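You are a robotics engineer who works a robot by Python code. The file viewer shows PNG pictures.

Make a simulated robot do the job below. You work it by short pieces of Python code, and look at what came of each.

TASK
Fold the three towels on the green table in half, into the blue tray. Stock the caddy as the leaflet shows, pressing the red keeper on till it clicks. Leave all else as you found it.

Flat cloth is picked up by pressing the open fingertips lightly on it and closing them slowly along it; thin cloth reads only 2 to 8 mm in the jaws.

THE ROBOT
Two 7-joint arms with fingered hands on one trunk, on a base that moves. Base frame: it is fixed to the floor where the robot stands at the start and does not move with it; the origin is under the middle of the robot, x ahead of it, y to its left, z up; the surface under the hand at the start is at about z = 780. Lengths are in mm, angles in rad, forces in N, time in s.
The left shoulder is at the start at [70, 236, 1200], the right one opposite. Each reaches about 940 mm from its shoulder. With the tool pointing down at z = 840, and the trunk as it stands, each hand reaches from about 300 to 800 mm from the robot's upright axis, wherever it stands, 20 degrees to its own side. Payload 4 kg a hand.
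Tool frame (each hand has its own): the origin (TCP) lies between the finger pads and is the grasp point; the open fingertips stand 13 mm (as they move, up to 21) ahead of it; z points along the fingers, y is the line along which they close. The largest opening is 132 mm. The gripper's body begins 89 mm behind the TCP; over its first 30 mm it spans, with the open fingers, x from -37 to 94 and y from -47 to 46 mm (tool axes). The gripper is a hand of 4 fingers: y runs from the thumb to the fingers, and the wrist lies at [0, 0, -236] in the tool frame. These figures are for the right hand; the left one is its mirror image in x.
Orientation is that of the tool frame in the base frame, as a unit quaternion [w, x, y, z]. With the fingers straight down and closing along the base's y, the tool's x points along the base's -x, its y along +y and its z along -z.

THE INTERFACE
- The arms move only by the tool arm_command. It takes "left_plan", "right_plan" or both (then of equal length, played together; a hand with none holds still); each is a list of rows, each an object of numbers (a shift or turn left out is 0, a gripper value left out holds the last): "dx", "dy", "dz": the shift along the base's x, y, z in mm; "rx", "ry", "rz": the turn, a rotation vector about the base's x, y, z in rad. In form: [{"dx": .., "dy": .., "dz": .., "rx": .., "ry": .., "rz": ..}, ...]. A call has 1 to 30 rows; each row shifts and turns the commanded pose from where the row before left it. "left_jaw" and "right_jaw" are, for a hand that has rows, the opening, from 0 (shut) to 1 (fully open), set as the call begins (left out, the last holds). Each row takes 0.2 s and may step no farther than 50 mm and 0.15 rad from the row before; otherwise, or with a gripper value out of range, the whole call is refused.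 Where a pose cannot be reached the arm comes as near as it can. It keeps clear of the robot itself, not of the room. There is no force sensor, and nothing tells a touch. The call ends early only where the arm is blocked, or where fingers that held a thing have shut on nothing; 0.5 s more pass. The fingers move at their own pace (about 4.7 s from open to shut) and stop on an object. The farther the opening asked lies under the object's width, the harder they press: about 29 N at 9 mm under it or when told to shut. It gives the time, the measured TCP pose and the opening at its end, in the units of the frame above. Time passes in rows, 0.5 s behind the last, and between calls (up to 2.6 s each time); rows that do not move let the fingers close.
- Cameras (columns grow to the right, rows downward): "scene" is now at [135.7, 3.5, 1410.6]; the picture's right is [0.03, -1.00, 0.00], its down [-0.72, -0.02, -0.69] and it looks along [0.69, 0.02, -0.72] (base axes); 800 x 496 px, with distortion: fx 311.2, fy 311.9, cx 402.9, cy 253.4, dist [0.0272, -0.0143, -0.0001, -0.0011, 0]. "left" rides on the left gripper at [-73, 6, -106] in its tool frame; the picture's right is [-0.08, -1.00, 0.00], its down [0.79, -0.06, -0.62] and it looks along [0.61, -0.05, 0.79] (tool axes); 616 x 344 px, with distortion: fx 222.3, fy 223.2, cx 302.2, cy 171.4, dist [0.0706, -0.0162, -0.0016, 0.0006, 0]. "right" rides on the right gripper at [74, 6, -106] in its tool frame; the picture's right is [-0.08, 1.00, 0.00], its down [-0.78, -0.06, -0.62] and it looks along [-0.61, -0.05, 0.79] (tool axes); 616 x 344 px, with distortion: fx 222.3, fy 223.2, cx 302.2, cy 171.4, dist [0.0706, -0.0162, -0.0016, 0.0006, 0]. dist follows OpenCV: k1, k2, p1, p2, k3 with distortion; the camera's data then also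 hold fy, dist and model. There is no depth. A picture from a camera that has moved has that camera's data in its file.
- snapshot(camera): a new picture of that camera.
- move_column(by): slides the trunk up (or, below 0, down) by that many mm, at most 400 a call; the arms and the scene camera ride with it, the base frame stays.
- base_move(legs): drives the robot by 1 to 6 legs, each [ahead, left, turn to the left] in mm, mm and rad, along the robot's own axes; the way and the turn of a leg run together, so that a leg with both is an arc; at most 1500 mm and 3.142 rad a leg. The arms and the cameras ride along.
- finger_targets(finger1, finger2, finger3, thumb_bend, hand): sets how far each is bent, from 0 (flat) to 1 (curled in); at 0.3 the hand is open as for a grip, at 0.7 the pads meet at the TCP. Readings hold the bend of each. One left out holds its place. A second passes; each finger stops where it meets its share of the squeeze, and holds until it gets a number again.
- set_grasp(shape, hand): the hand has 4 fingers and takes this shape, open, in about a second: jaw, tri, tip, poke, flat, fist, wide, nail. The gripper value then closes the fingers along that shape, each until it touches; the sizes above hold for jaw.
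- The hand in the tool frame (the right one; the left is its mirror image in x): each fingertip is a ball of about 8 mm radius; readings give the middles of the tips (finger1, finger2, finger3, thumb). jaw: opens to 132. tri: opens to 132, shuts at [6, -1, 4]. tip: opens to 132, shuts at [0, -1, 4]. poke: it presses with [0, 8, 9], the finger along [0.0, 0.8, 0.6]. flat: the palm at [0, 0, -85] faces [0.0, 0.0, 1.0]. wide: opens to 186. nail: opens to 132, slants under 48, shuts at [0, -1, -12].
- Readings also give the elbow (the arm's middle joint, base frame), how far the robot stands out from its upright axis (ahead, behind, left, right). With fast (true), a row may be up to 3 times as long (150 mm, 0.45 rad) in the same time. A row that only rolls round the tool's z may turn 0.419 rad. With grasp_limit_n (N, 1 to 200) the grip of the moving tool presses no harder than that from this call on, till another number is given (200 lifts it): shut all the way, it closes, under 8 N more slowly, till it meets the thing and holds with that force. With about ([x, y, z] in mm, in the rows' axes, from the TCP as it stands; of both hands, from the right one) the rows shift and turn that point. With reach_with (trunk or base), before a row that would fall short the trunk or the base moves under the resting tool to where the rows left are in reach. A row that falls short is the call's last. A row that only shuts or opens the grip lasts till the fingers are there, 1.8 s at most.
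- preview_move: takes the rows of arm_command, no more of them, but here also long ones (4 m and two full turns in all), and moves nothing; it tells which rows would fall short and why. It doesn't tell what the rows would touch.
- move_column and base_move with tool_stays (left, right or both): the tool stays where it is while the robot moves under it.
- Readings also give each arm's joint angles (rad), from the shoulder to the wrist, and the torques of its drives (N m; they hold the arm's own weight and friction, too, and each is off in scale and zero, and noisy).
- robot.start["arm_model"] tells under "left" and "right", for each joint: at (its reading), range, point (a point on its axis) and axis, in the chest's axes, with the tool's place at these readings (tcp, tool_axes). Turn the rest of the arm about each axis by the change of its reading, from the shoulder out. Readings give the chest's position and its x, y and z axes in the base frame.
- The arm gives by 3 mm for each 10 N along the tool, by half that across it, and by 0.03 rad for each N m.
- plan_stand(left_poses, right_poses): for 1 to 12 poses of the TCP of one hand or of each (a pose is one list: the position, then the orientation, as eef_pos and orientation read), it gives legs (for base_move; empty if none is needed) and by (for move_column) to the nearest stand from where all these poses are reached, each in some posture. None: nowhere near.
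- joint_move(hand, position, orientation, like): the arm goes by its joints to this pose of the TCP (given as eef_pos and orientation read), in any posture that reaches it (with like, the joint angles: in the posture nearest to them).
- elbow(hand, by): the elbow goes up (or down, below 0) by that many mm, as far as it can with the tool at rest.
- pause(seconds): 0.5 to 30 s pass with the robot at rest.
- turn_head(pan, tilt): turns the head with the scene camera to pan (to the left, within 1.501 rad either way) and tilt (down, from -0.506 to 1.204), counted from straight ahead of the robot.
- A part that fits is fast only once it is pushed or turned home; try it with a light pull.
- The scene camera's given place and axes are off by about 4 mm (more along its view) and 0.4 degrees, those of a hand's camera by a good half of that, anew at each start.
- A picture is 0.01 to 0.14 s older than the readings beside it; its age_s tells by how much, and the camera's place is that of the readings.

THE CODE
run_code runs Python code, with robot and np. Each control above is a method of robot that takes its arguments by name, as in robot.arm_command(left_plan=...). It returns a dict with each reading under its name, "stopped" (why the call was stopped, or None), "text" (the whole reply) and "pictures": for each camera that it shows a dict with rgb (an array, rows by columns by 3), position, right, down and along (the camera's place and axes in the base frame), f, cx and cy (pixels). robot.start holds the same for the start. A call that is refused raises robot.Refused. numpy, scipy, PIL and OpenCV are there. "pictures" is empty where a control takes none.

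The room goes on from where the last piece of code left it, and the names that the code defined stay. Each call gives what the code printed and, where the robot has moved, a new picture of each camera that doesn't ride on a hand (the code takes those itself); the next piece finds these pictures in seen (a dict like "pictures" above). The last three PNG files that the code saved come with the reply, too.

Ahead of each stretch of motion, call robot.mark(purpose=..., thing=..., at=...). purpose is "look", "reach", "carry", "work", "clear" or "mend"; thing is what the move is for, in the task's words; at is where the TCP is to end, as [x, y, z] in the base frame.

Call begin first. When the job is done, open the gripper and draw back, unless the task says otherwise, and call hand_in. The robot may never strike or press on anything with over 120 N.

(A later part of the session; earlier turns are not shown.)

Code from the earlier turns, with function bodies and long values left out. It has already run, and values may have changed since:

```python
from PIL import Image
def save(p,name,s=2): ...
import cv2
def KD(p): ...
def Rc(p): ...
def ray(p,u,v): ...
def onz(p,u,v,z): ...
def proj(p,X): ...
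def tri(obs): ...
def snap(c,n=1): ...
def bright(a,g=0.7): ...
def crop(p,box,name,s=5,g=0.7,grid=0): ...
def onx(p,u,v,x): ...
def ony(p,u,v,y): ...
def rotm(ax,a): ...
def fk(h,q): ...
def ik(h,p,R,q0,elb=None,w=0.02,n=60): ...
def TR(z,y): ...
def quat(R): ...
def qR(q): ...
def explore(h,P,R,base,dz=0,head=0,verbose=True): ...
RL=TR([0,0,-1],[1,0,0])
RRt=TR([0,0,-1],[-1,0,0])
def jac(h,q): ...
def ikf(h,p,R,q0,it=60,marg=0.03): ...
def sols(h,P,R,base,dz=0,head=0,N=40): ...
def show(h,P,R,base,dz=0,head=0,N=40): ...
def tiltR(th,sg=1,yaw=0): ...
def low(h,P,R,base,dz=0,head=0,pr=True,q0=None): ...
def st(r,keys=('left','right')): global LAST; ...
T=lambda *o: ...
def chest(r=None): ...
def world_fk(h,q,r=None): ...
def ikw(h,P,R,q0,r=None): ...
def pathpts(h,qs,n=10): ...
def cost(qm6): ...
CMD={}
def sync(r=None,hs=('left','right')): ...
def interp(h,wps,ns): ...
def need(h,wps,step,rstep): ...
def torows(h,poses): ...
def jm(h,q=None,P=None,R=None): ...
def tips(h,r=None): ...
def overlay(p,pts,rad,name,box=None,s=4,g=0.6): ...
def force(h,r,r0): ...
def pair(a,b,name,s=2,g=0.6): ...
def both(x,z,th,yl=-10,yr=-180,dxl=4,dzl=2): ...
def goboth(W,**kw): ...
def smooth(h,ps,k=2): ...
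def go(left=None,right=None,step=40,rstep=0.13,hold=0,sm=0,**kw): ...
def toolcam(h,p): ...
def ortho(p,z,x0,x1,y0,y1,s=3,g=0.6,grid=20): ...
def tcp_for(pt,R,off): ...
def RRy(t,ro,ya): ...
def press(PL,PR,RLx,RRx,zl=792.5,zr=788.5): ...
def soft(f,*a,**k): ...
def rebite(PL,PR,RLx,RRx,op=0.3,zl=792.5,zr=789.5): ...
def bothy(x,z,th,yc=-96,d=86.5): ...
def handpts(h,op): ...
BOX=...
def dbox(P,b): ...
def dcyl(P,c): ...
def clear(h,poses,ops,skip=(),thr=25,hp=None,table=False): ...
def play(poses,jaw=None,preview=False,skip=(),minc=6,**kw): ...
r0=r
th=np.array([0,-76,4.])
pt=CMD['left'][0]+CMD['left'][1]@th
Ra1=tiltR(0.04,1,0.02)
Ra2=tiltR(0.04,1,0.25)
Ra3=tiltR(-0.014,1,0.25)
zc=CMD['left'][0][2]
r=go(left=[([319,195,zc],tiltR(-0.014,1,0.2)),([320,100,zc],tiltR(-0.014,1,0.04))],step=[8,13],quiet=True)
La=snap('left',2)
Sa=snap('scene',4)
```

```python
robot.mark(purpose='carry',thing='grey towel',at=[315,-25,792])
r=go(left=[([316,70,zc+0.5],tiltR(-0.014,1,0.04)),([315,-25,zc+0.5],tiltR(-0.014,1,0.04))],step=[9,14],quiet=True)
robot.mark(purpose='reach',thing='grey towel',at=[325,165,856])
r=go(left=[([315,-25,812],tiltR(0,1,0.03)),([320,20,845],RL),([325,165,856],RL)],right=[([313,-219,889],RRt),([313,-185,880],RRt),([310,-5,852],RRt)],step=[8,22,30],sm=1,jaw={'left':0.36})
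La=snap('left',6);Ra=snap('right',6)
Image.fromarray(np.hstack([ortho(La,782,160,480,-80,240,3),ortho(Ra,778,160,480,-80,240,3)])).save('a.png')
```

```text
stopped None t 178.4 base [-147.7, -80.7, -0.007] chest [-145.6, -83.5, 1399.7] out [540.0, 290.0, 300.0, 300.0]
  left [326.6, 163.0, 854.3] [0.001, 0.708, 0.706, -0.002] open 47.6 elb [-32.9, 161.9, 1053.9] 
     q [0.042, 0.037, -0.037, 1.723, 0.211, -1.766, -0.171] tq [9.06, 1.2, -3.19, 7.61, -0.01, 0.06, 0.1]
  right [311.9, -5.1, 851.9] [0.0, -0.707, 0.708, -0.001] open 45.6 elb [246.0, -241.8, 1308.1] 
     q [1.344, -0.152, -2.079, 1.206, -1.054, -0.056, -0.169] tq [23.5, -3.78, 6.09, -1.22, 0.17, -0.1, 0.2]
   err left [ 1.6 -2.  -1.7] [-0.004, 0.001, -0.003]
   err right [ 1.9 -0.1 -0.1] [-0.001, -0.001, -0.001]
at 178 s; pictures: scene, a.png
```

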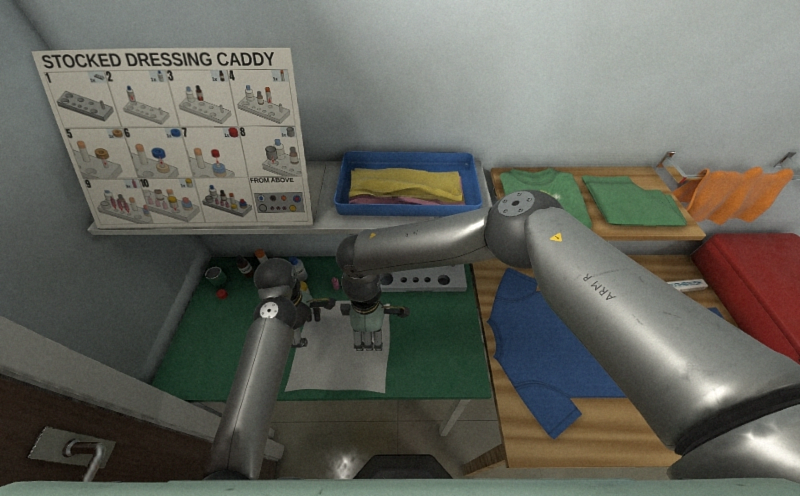

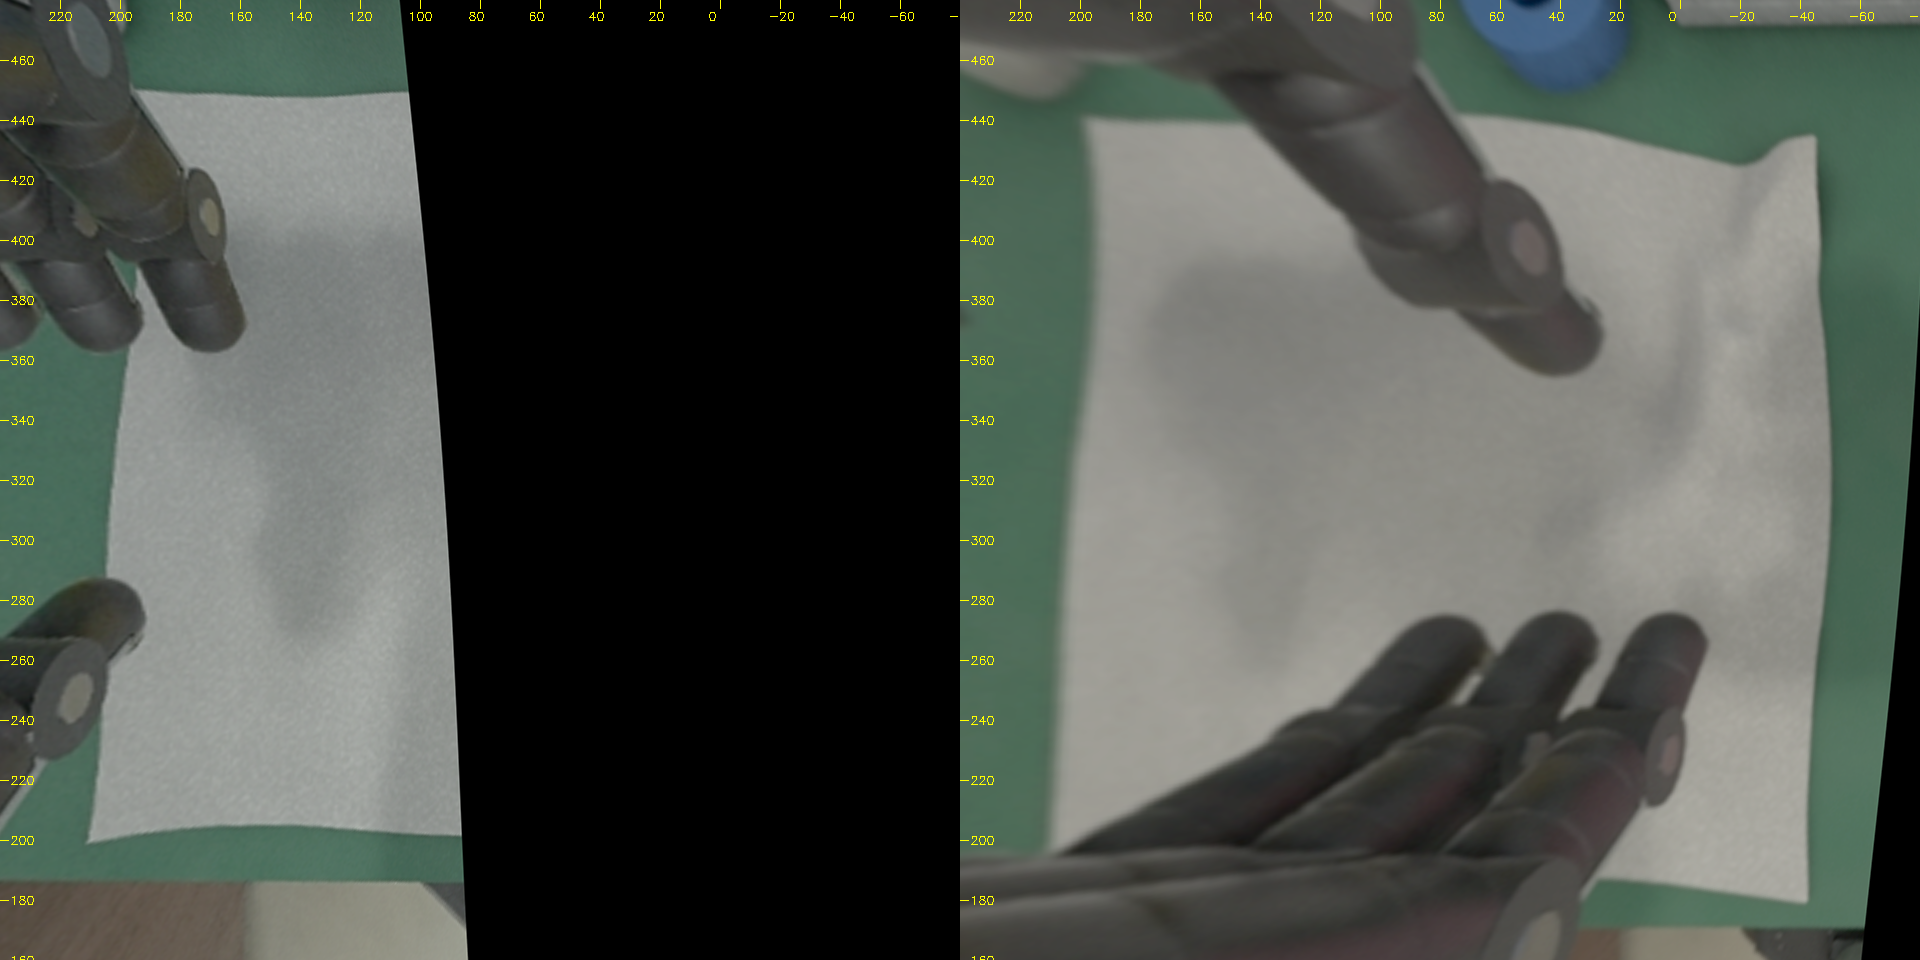

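```python
robot.mark(purpose='reach',thing='grey towel',at=[334,162,792])
RLg=tiltR(-0.008,1,-0.05);RRg=tiltR(0,-1,-0.04)
r0=press((333.5,163),(295.5,-9),RLg,RRg,791.5,789.3)
robot.mark(purpose='work',thing='grey towel',at=[334,162,792])
r=soft(go,left=[(None,None)],right=[(None,None)],hold=8,jaw=0.04,grasp_limit_n=200,quiet=True)
for h in('left','right'):print(h,r[h+'_eef_pos'],r[h+'_opening'],r[h+'_fingertips'])
La=snap('left',2);Ra=snap('right',2);pair(La,Ra,'a.png')
Image.fromarray(np.hstack([ortho(La,782,160,480,-80,240,3),ortho(Ra,778,160,480,-80,240,3)])).save('b.png')
```

```text
left [ 2.7 -1.9  4.5] [334.6 161.8 801.8] [ 0.4 -1.4 10.4] 47.6
right [ 1.6 -0.5  2.9] [297.1  -9.6 799. ] [ 0.2 -1.8  8.7] 46.0
left [337.9, 161.0, 796.2] 3.1 [[-22.5, 4.1, 3.9], [-0.2, 9.1, 5.1], [22.8, 15.7, 4.0], [-0.3, -7.8, 2.9]]
right [296.4, -9.6, 792.1] 2.7 [[22.5, 6.9, 5.1], [-0.1, 9.0, 5.3], [-23.1, 12.4, 5.1], [0.3, -7.2, 3.7]]
at 184 s; pictures: scene, a.png, b.png
```

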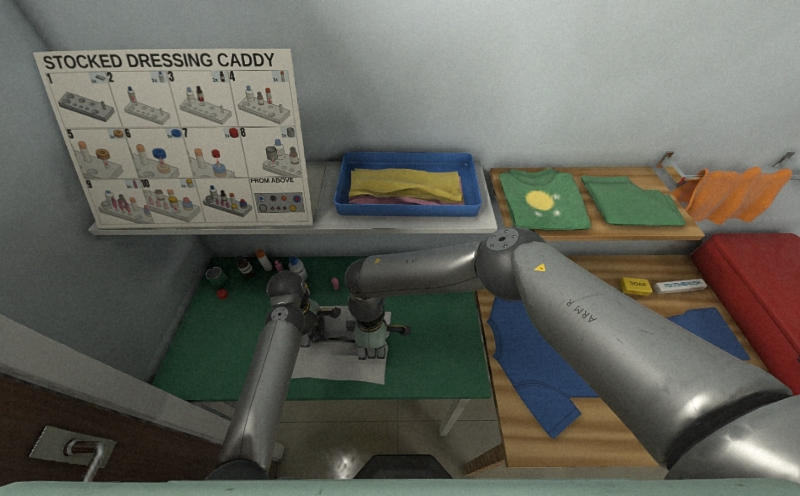

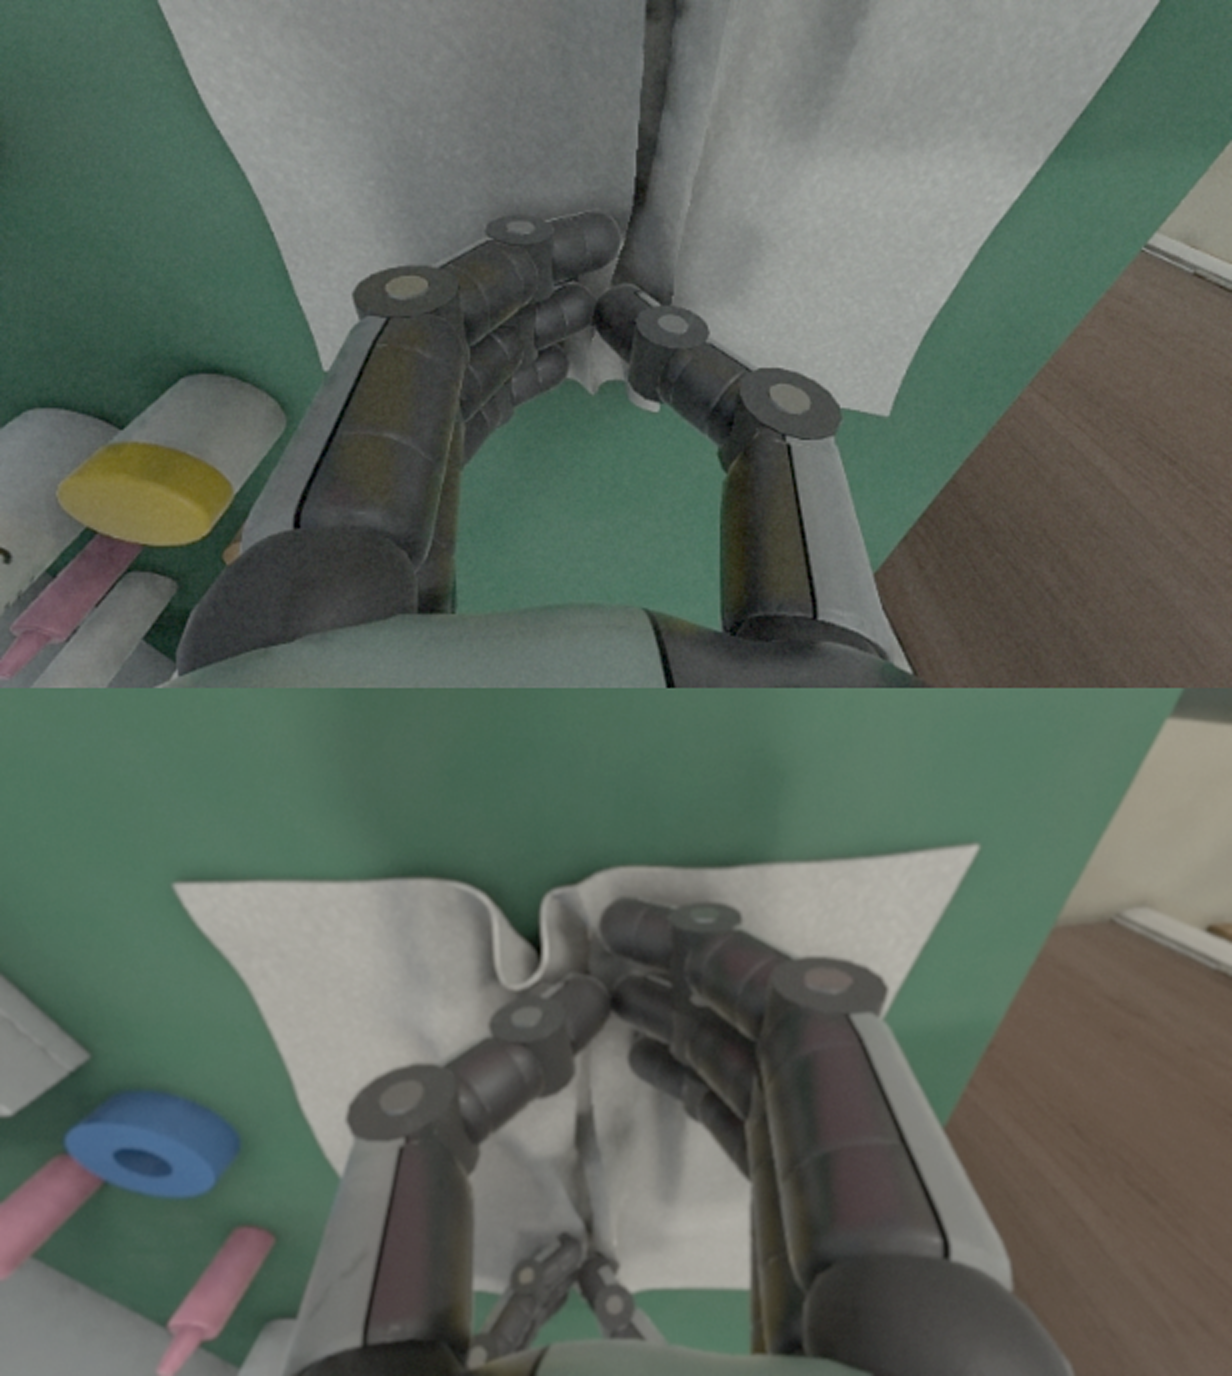

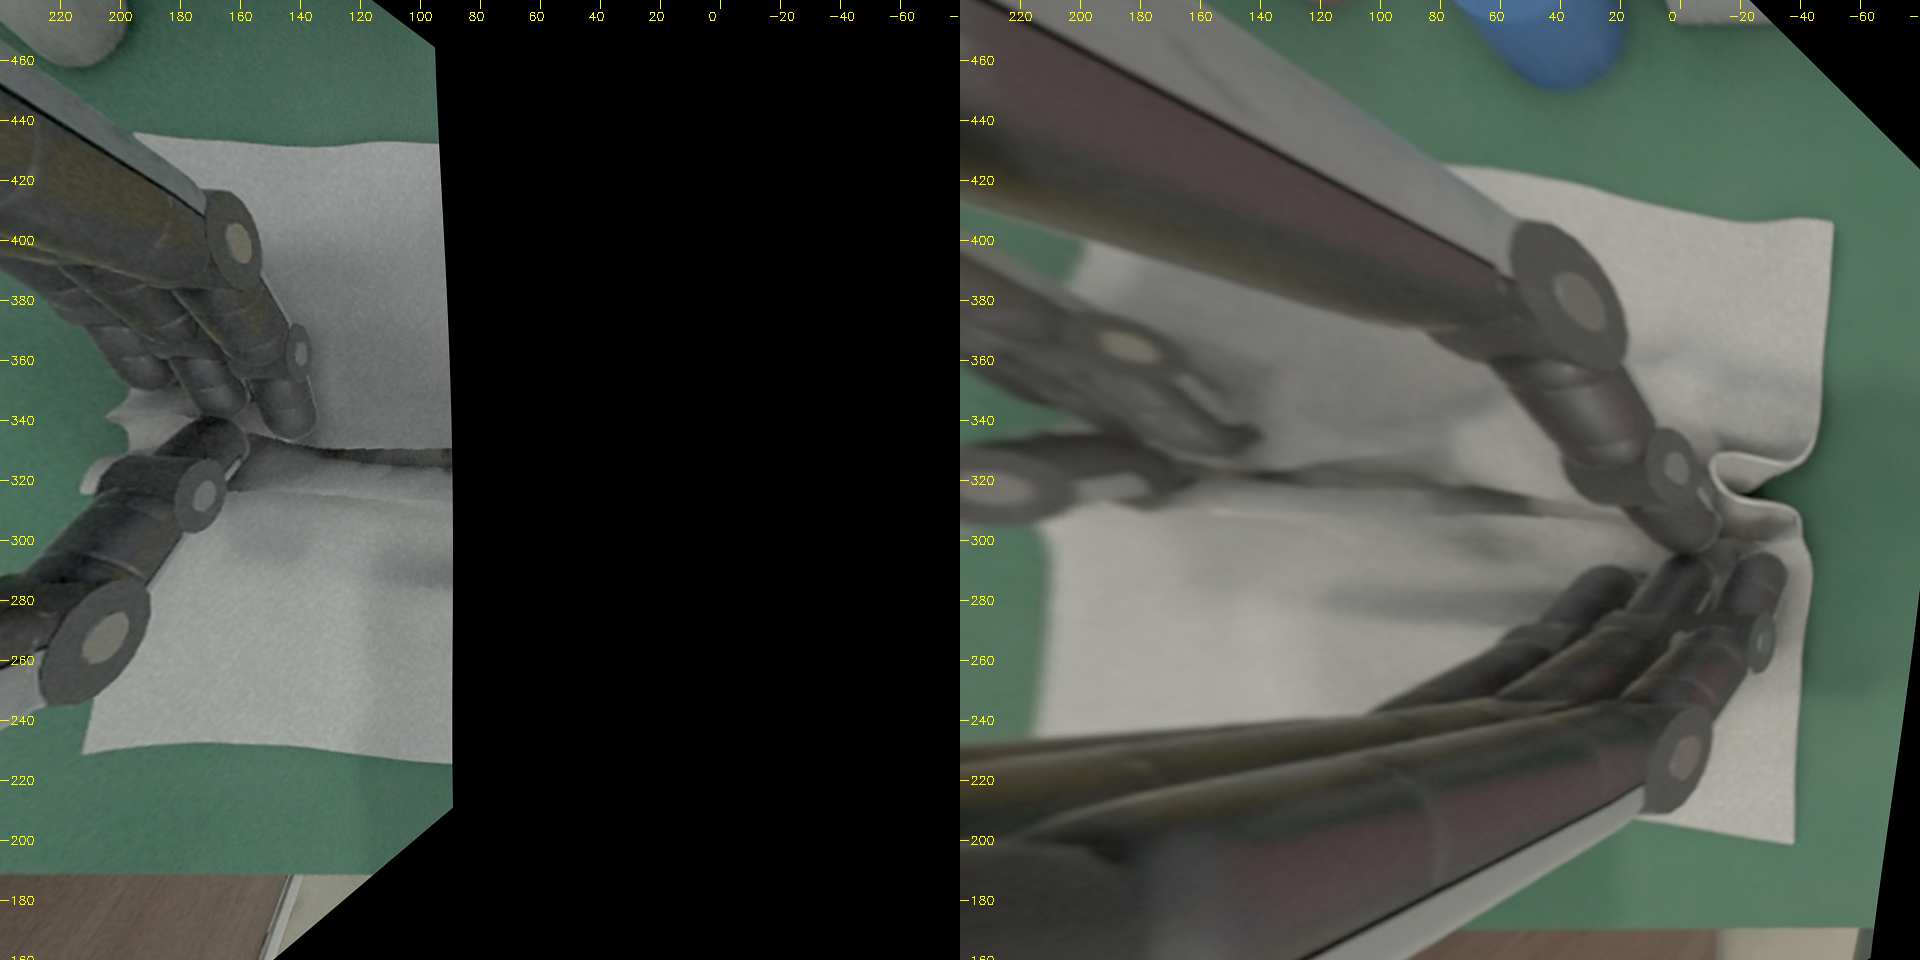

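```python
r=soft(go,left=[(None,None)],right=[(None,None)],hold=1,jaw=0,grasp_limit_n=14,quiet=True)
robot.mark(purpose='carry',thing='grey towel',at=[334,162,818])
r=soft(go,left=[([334,163,818],RLg)],right=[([297,-9,814],RRg)],step=5,quiet=True)
for h in('left','right'):print(h,r[h+'_eef_pos'],r[h+'_opening'],r[h+'_fingertips'])
La=snap('left',2);Ra=snap('right',2);pair(La,Ra,'a.png')
```

```text
clock: 186.6
left_eef_pos: [335.1, 162.0, 813.0]
left_orientation: [-0.001, 0.726, 0.688, -0.005]
left_opening: 0.0
left_shape: jaw
left_bend: [0.75, 0.69, 0.7, 0.71]
left_fingertips: [[-23.4, -4.8, 1.9], [0.4, 8.6, 6.8], [23.1, 8.5, 3.2], [-0.4, -1.9, 0.7]]
left_joint angles: [0.066, 0.009, -0.01, 1.58, 0.18, -1.651, -0.22]
left_joint torques: [8.82, 0.96, -3.34, 7.78, -0.03, 0.04, 0.09]
left_elbow: [-25.1, 153.0, 1056.0]
right_eef_pos: [297.8, -9.5, 810.9]
right_orientation: [-0.001, -0.695, 0.719, 0.0]
right_opening: 0.0
right_shape: jaw
right_bend: [0.73, 0.69, 0.72, 0.74]
right_fingertips: [[22.7, 0.6, 2.2], [0.4, 8.8, 5.6], [-22.8, 5.2, 2.4], [-0.2, -3.5, 1.0]]
right_joint angles: [1.23, -0.147, -2.066, 1.134, -1.033, -0.131, -0.209]
right_joint torques: [22.51, -4.53, 5.54, -0.33, -0.06, -0.06, 0.15]
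right_elbow: [234.1, -242.9, 1273.1]
left joints allow a turn about the tool's z of: [4.014, -4.189]
right joints allow a turn about the tool's z of: [4.189, -3.142]
trunk travel left (down, up): [-880.0, 60.0]
robot x, y, heading: [-147.7, -80.7, -0.007]
stands out: [540.0, 290.0, 300.0, 300.0]
chest position: [-145.6, -82.9, 1400.4]
chest axes: [[1.0, -0.0039, -0.0032], [0.0039, 1.0, -0.0009], [0.0032, 0.0009, 1.0]]
head pan, tilt: [0.0, 0.901]
stopped in row 6 (left hand): the held thing left the tool; the commanded pose is now the measured one
stopped stopped in row 6 (left hand): the held thing left the tool; the commanded pose is now the measured one t 186.6 base [-147.7, -80.7, -0.007] chest [-145.6, -82.9, 1400.4] out [540.0, 290.0, 300.0, 300.0]
  left [335.1, 162.0, 813.0] [-0.001, 0.726, 0.688, -0.005] open 0.0 elb [-25.1, 153.0, 1056.0] 
     q [0.066, 0.009, -0.01, 1.58, 0.18, -1.651, -0.22] tq [8.82, 0.96, -3.34, 7.78, -0.03, 0.04, 0.09]
  right [297.8, -9.5, 810.9] [-0.001, -0.695, 0.719, 0.0] open 0.0 elb [234.1, -242.9, 1273.1] 
     q [1.23, -0.147, -2.066, 1.134, -1.033, -0.131, -0.209] tq [22.51, -4.53, 5.54, -0.33, -0.06, -0.06, 0.15]
left [335.1, 162.0, 813.0] 0.0 [[-23.4, -4.8, 1.9], [0.4, 8.6, 6.8], [23.1, 8.5, 3.2], [-0.4, -1.9, 0.7]]
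right [297.8, -9.5, 810.9] 0.0 [[22.7, 0.6, 2.2], [0.4, 8.8, 5.6], [-22.8, 5.2, 2.4], [-0.2, -3.5, 1.0]]
at 187 s; pictures: scene, a.png
```

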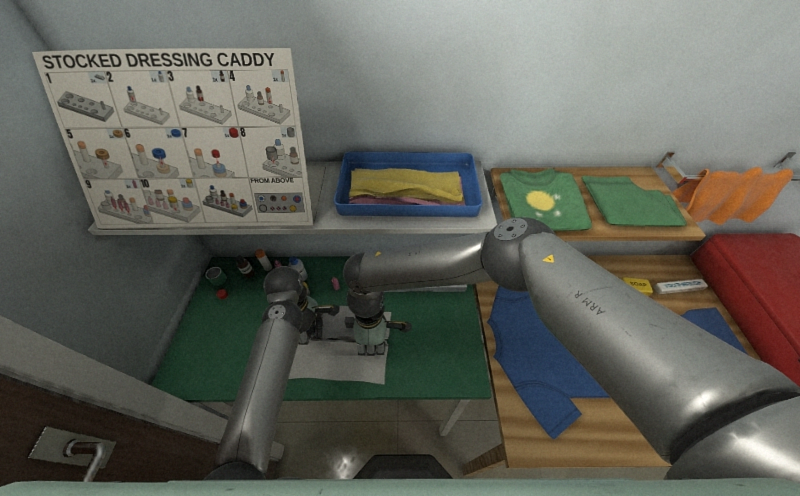

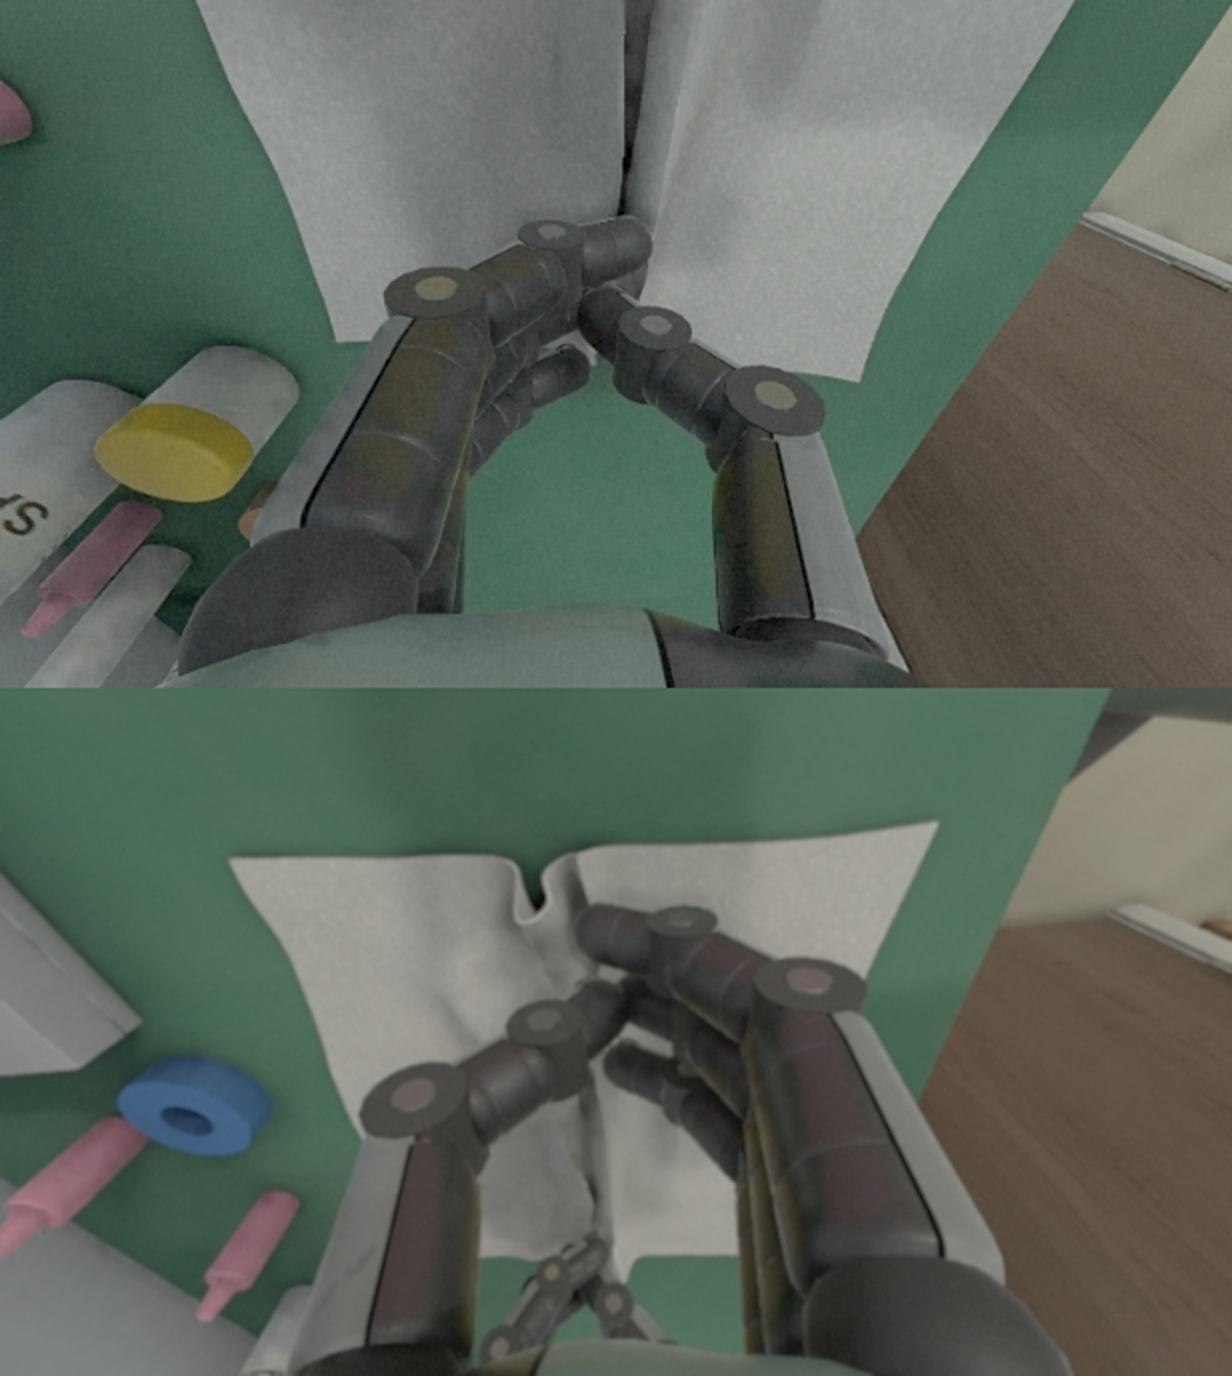

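```python
pS=snap('scene',3);pL=snap('left',3);pR=snap('right',3)
Image.fromarray(cv2.resize(bright(pS['rgb'],0.7),None,fx=2,fy=2,interpolation=cv2.INTER_CUBIC)).save('s.png')
a=ortho(pL,783,180,480,-100,300,s=2.2);b=ortho(pR,779,160,460,-140,260,s=2.2)
Image.fromarray(np.hstack([a,b])).save('o.png')
Image.fromarray(np.vstack([cv2.resize(bright(p['rgb'],0.6),None,fx=2,fy=2,interpolation=cv2.INTER_CUBIC) for p in (pL,pR)])).save('h.png')
print(BOX)
```

```text
{'shelf': ([406, -278, 1120], [640, 560, 1144]), 'leaflet': ([412, 90, 1140], [640, 530, 1500]), 'back': ([627, -2000, 0], [900, 2000, 2500]), 'leftwall': ([170, 553, 0], [900, 900, 2500]), 'post': ([120, 432, 0], [174, 900, 2500]), 'door': ([-700, 460, 0], [125, 900, 2500]), 'handle': ([-90, 395, 1000], [55, 470, 1035]), 'shelf2': ([380, -900, 1060], [640, -310, 1130])}
at 187 s; pictures: s.png, o.png, h.png
```

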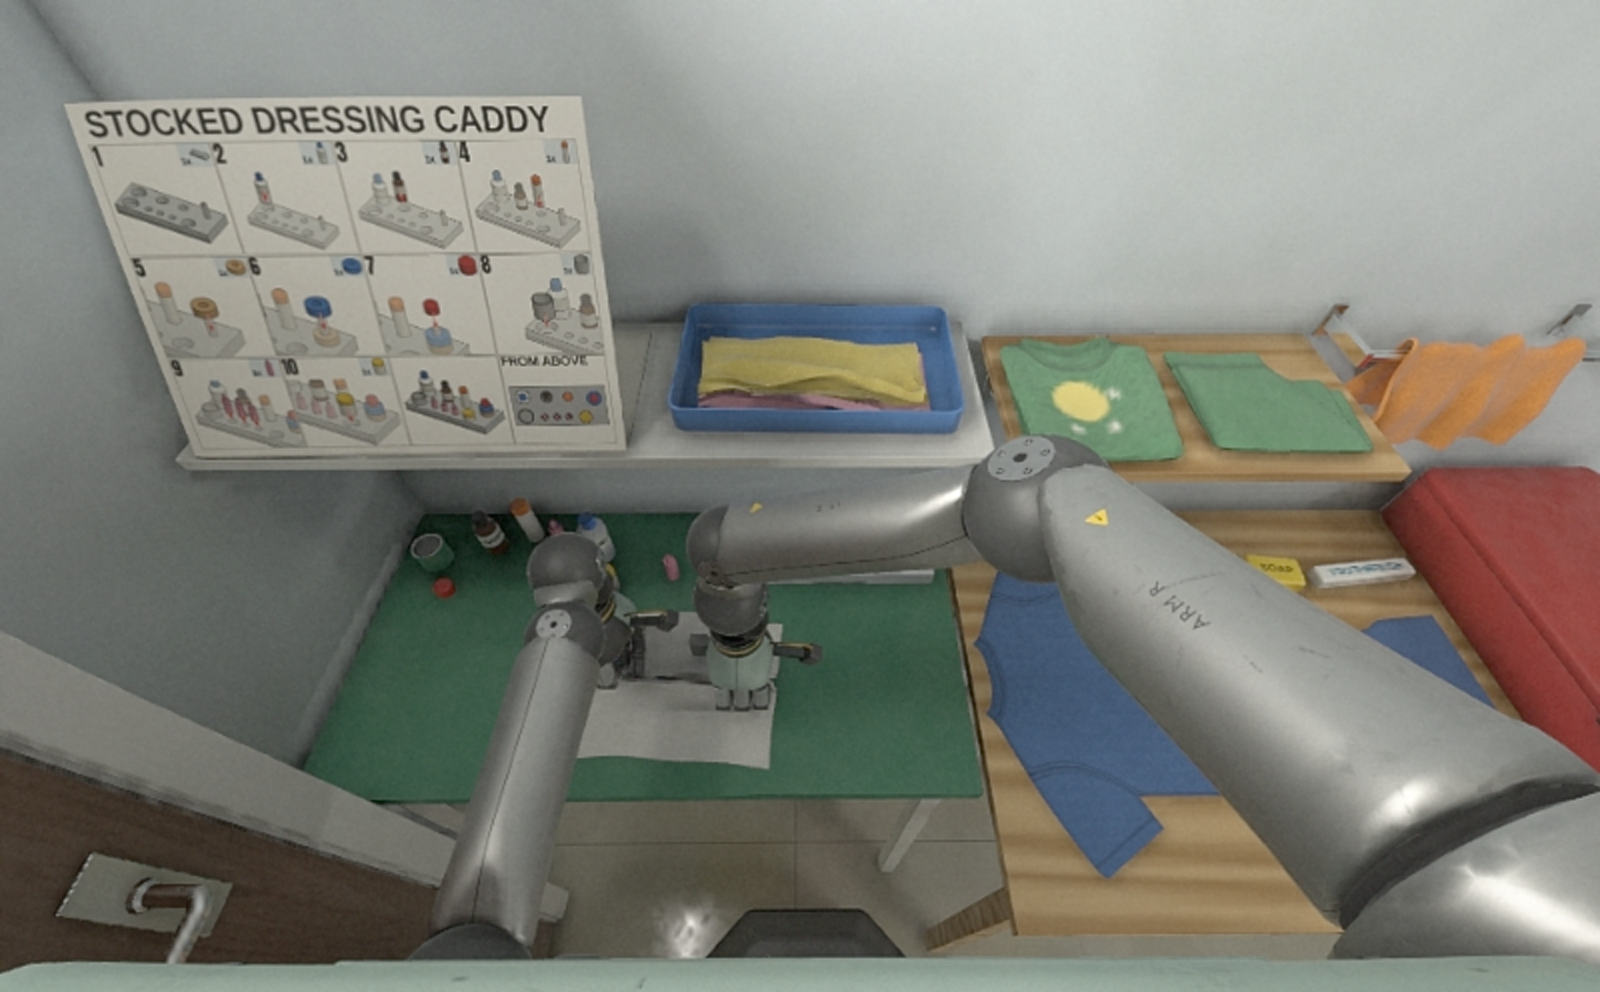

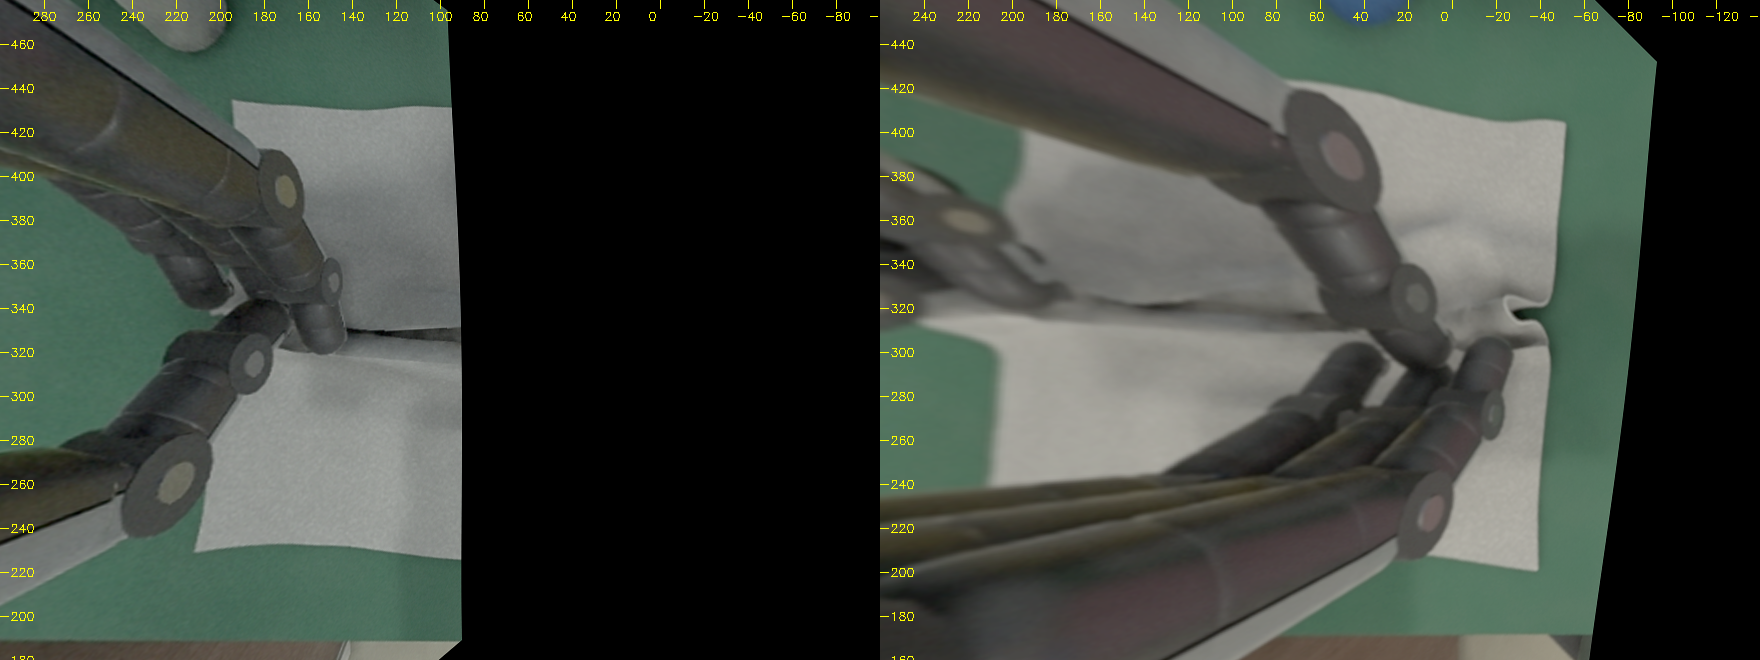

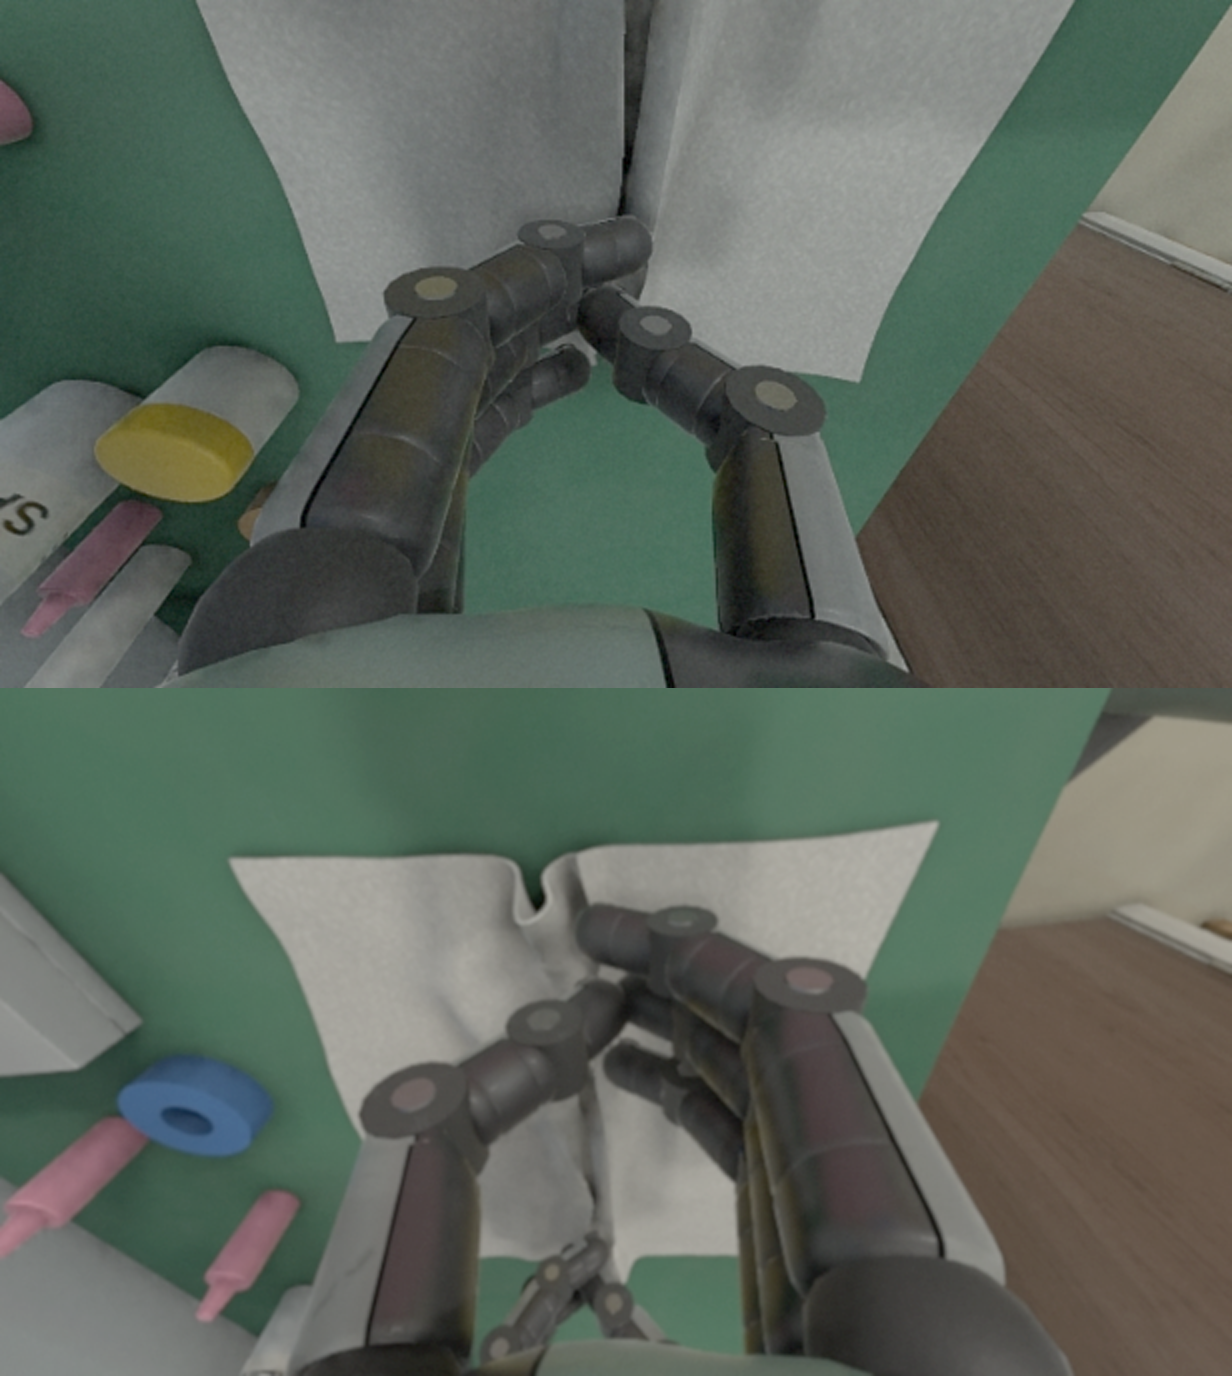

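```python
PL=[339,165];PR=[298,-8]
robot.mark(purpose='mend',thing='grey towel',at=[339,165,792])
r=go(left=[([PL[0],PL[1],812],RLg)],right=[([PR[0],PR[1],808],RRg)],step=0.7,jaw=0.39,grasp_limit_n=200,quiet=True)
st(r)
r0=press(PL,PR,RLg,RRg,792.5,789)
robot.mark(purpose='work',thing='grey towel',at=[339,165,792])
r=go(left=[(CMD['left'][0],None)],right=[(CMD['right'][0],None)],hold=10,jaw=0.04,quiet=True);st(r)
pL=snap('left',2);pR=snap('right',2)
Image.fromarray(np.vstack([cv2.resize(bright(p['rgb'],0.6),None,fx=2,fy=2,interpolation=cv2.INTER_CUBIC) for p in (pL,pR)])).save('h.png')
```

```text
stopped None t 188.7 base [-147.7, -80.7, -0.007] chest [-145.4, -82.9, 1400.4] out [560.0, 290.0, 300.0, 300.0]
  left [339.4, 165.2, 812.3] [-0.004, 0.726, 0.688, -0.004] open 50.7 elb [-20.1, 155.0, 1057.2] 
     q [0.079, 0.016, -0.012, 1.562, 0.178, -1.649, -0.216] tq [8.75, 0.86, -3.63, 7.88, 0.1, 0.09, 0.17]
  right [297.9, -7.6, 807.8] [-0.001, -0.695, 0.719, 0.0] open 51.5 elb [233.1, -241.0, 1270.9] 
     q [1.223, -0.154, -2.07, 1.119, -1.03, -0.127, -0.215] tq [22.12, -4.36, 5.24, -0.06, 0.11, -0.12, 0.17]
left [0.7 0.3 4.1] [339.1 164.7 803.7] [0.1 0.7 6.6] 50.7
right [-0.1  0.3  3.1] [298.   -8.  798.4] [-0.6 -1.9  7.4] 51.5
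stopped None t 194.0 base [-147.7, -80.7, -0.007] chest [-147.2, -83.7, 1400.3] out [550.0, 290.0, 300.0, 300.0]
  left [341.2, 164.6, 796.9] [-0.001, 0.725, 0.688, 0.0] open 5.1 elb [-18.9, 153.1, 1057.1] 
     q [0.084, 0.005, -0.003, 1.511, 0.175, -1.595, -0.222] tq [4.47, 1.02, -3.57, 4.39, 0.01, -0.82, 0.12]
  right [296.4, -7.1, 792.0] [-0.001, -0.693, 0.721, 0.001] open 4.7 elb [227.1, -234.1, 1259.9] 
     q [1.189, -0.175, -2.089, 1.056, -1.005, -0.122, -0.241] tq [21.03, -3.59, 4.61, -1.38, 0.74, -0.7, 0.25]
at 194 s; pictures: scene, h.png
```

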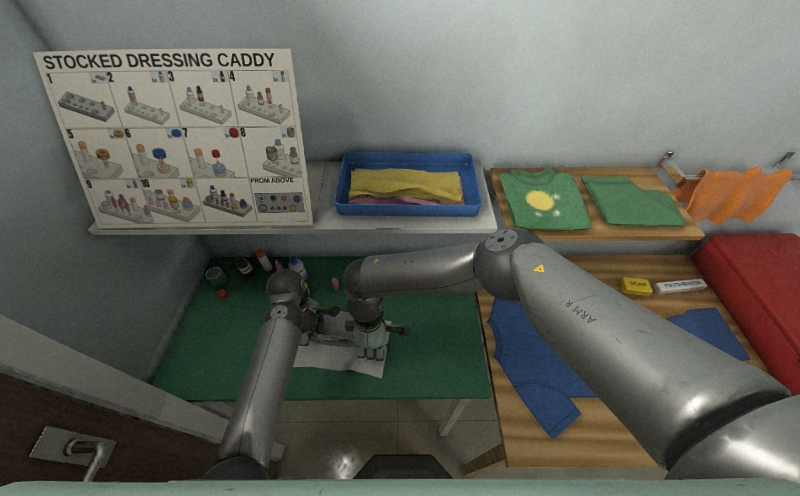

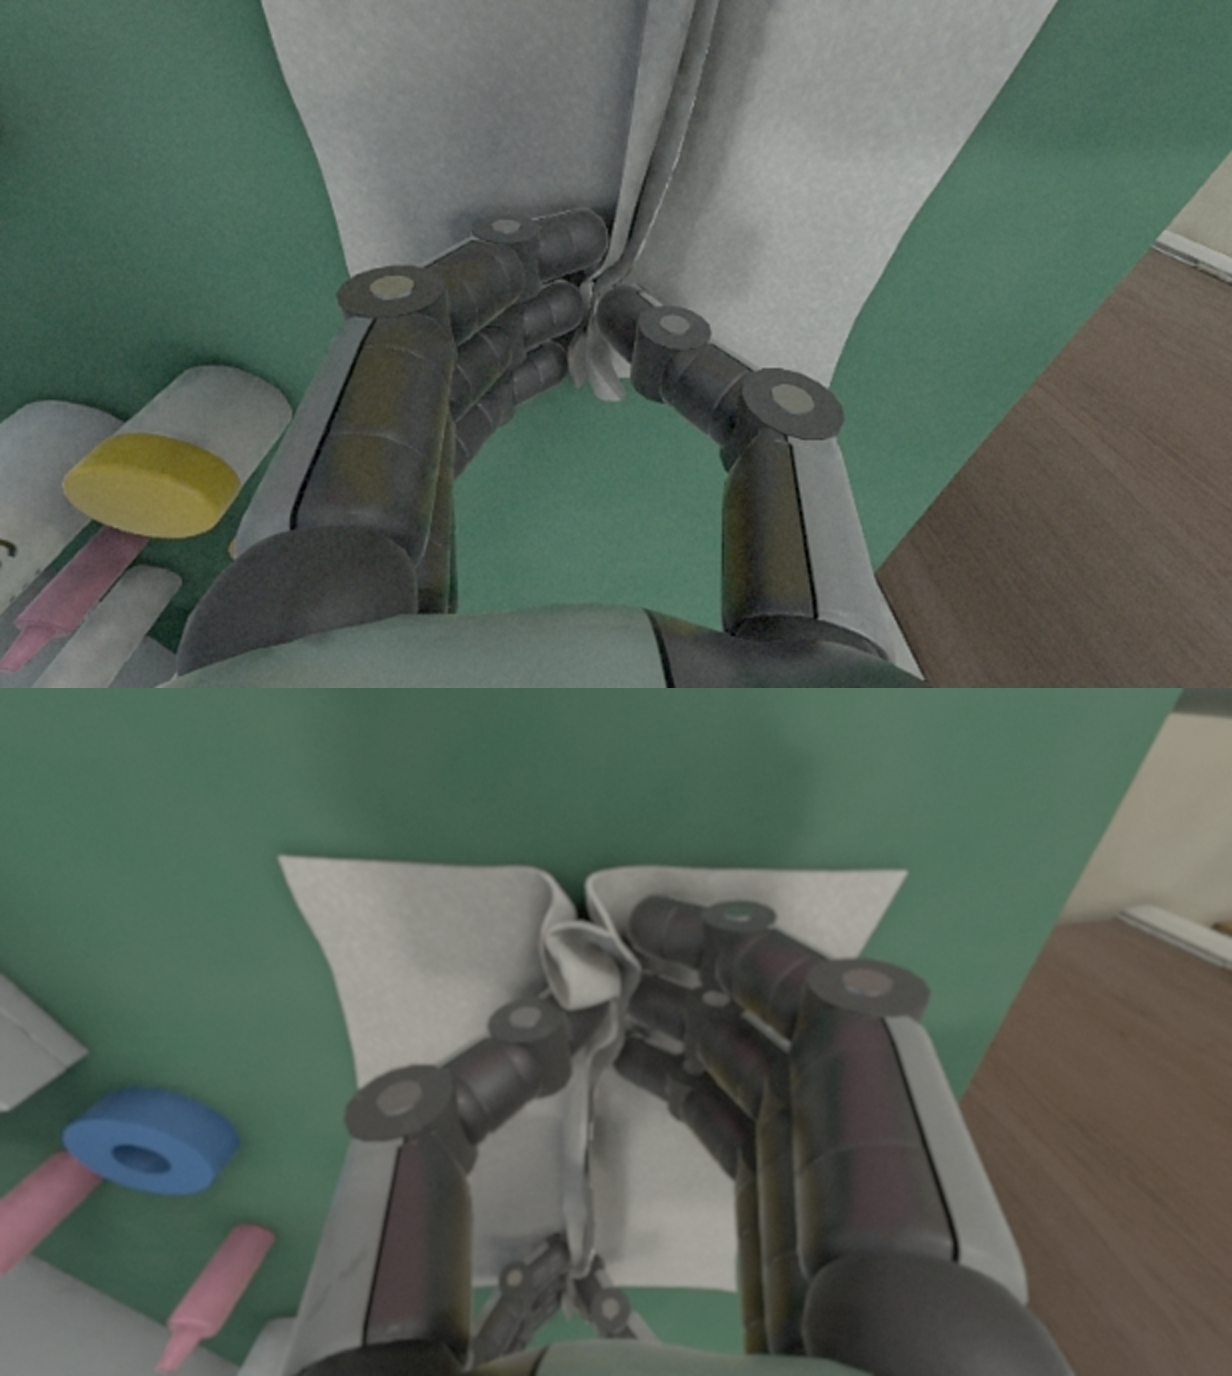

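```python
a=ortho(pL,783,200,460,80,260,s=3.5);b=ortho(pR,779,170,430,-90,90,s=3.5)
Image.fromarray(np.hstack([a,b])).save('o.png')
crop(pL,(240,80,380,220),'c1.png',6);crop(pR,(230,70,370,210),'c2.png',6)
print(tips('left'),tips('right'))
```

```text
[[346.8 141.2 791.7]
 [353.1 163.8 792.1]
 [358.  186.4 791.2]
 [333.2 164.6 792.9]] [[281.1 -29.5 787.5]
 [284.7  -6.5 786.4]
 [289.4  16.4 787.4]
 [305.6  -6.8 788.9]]
at 194 s; pictures: o.png, c1.png, c2.png
```

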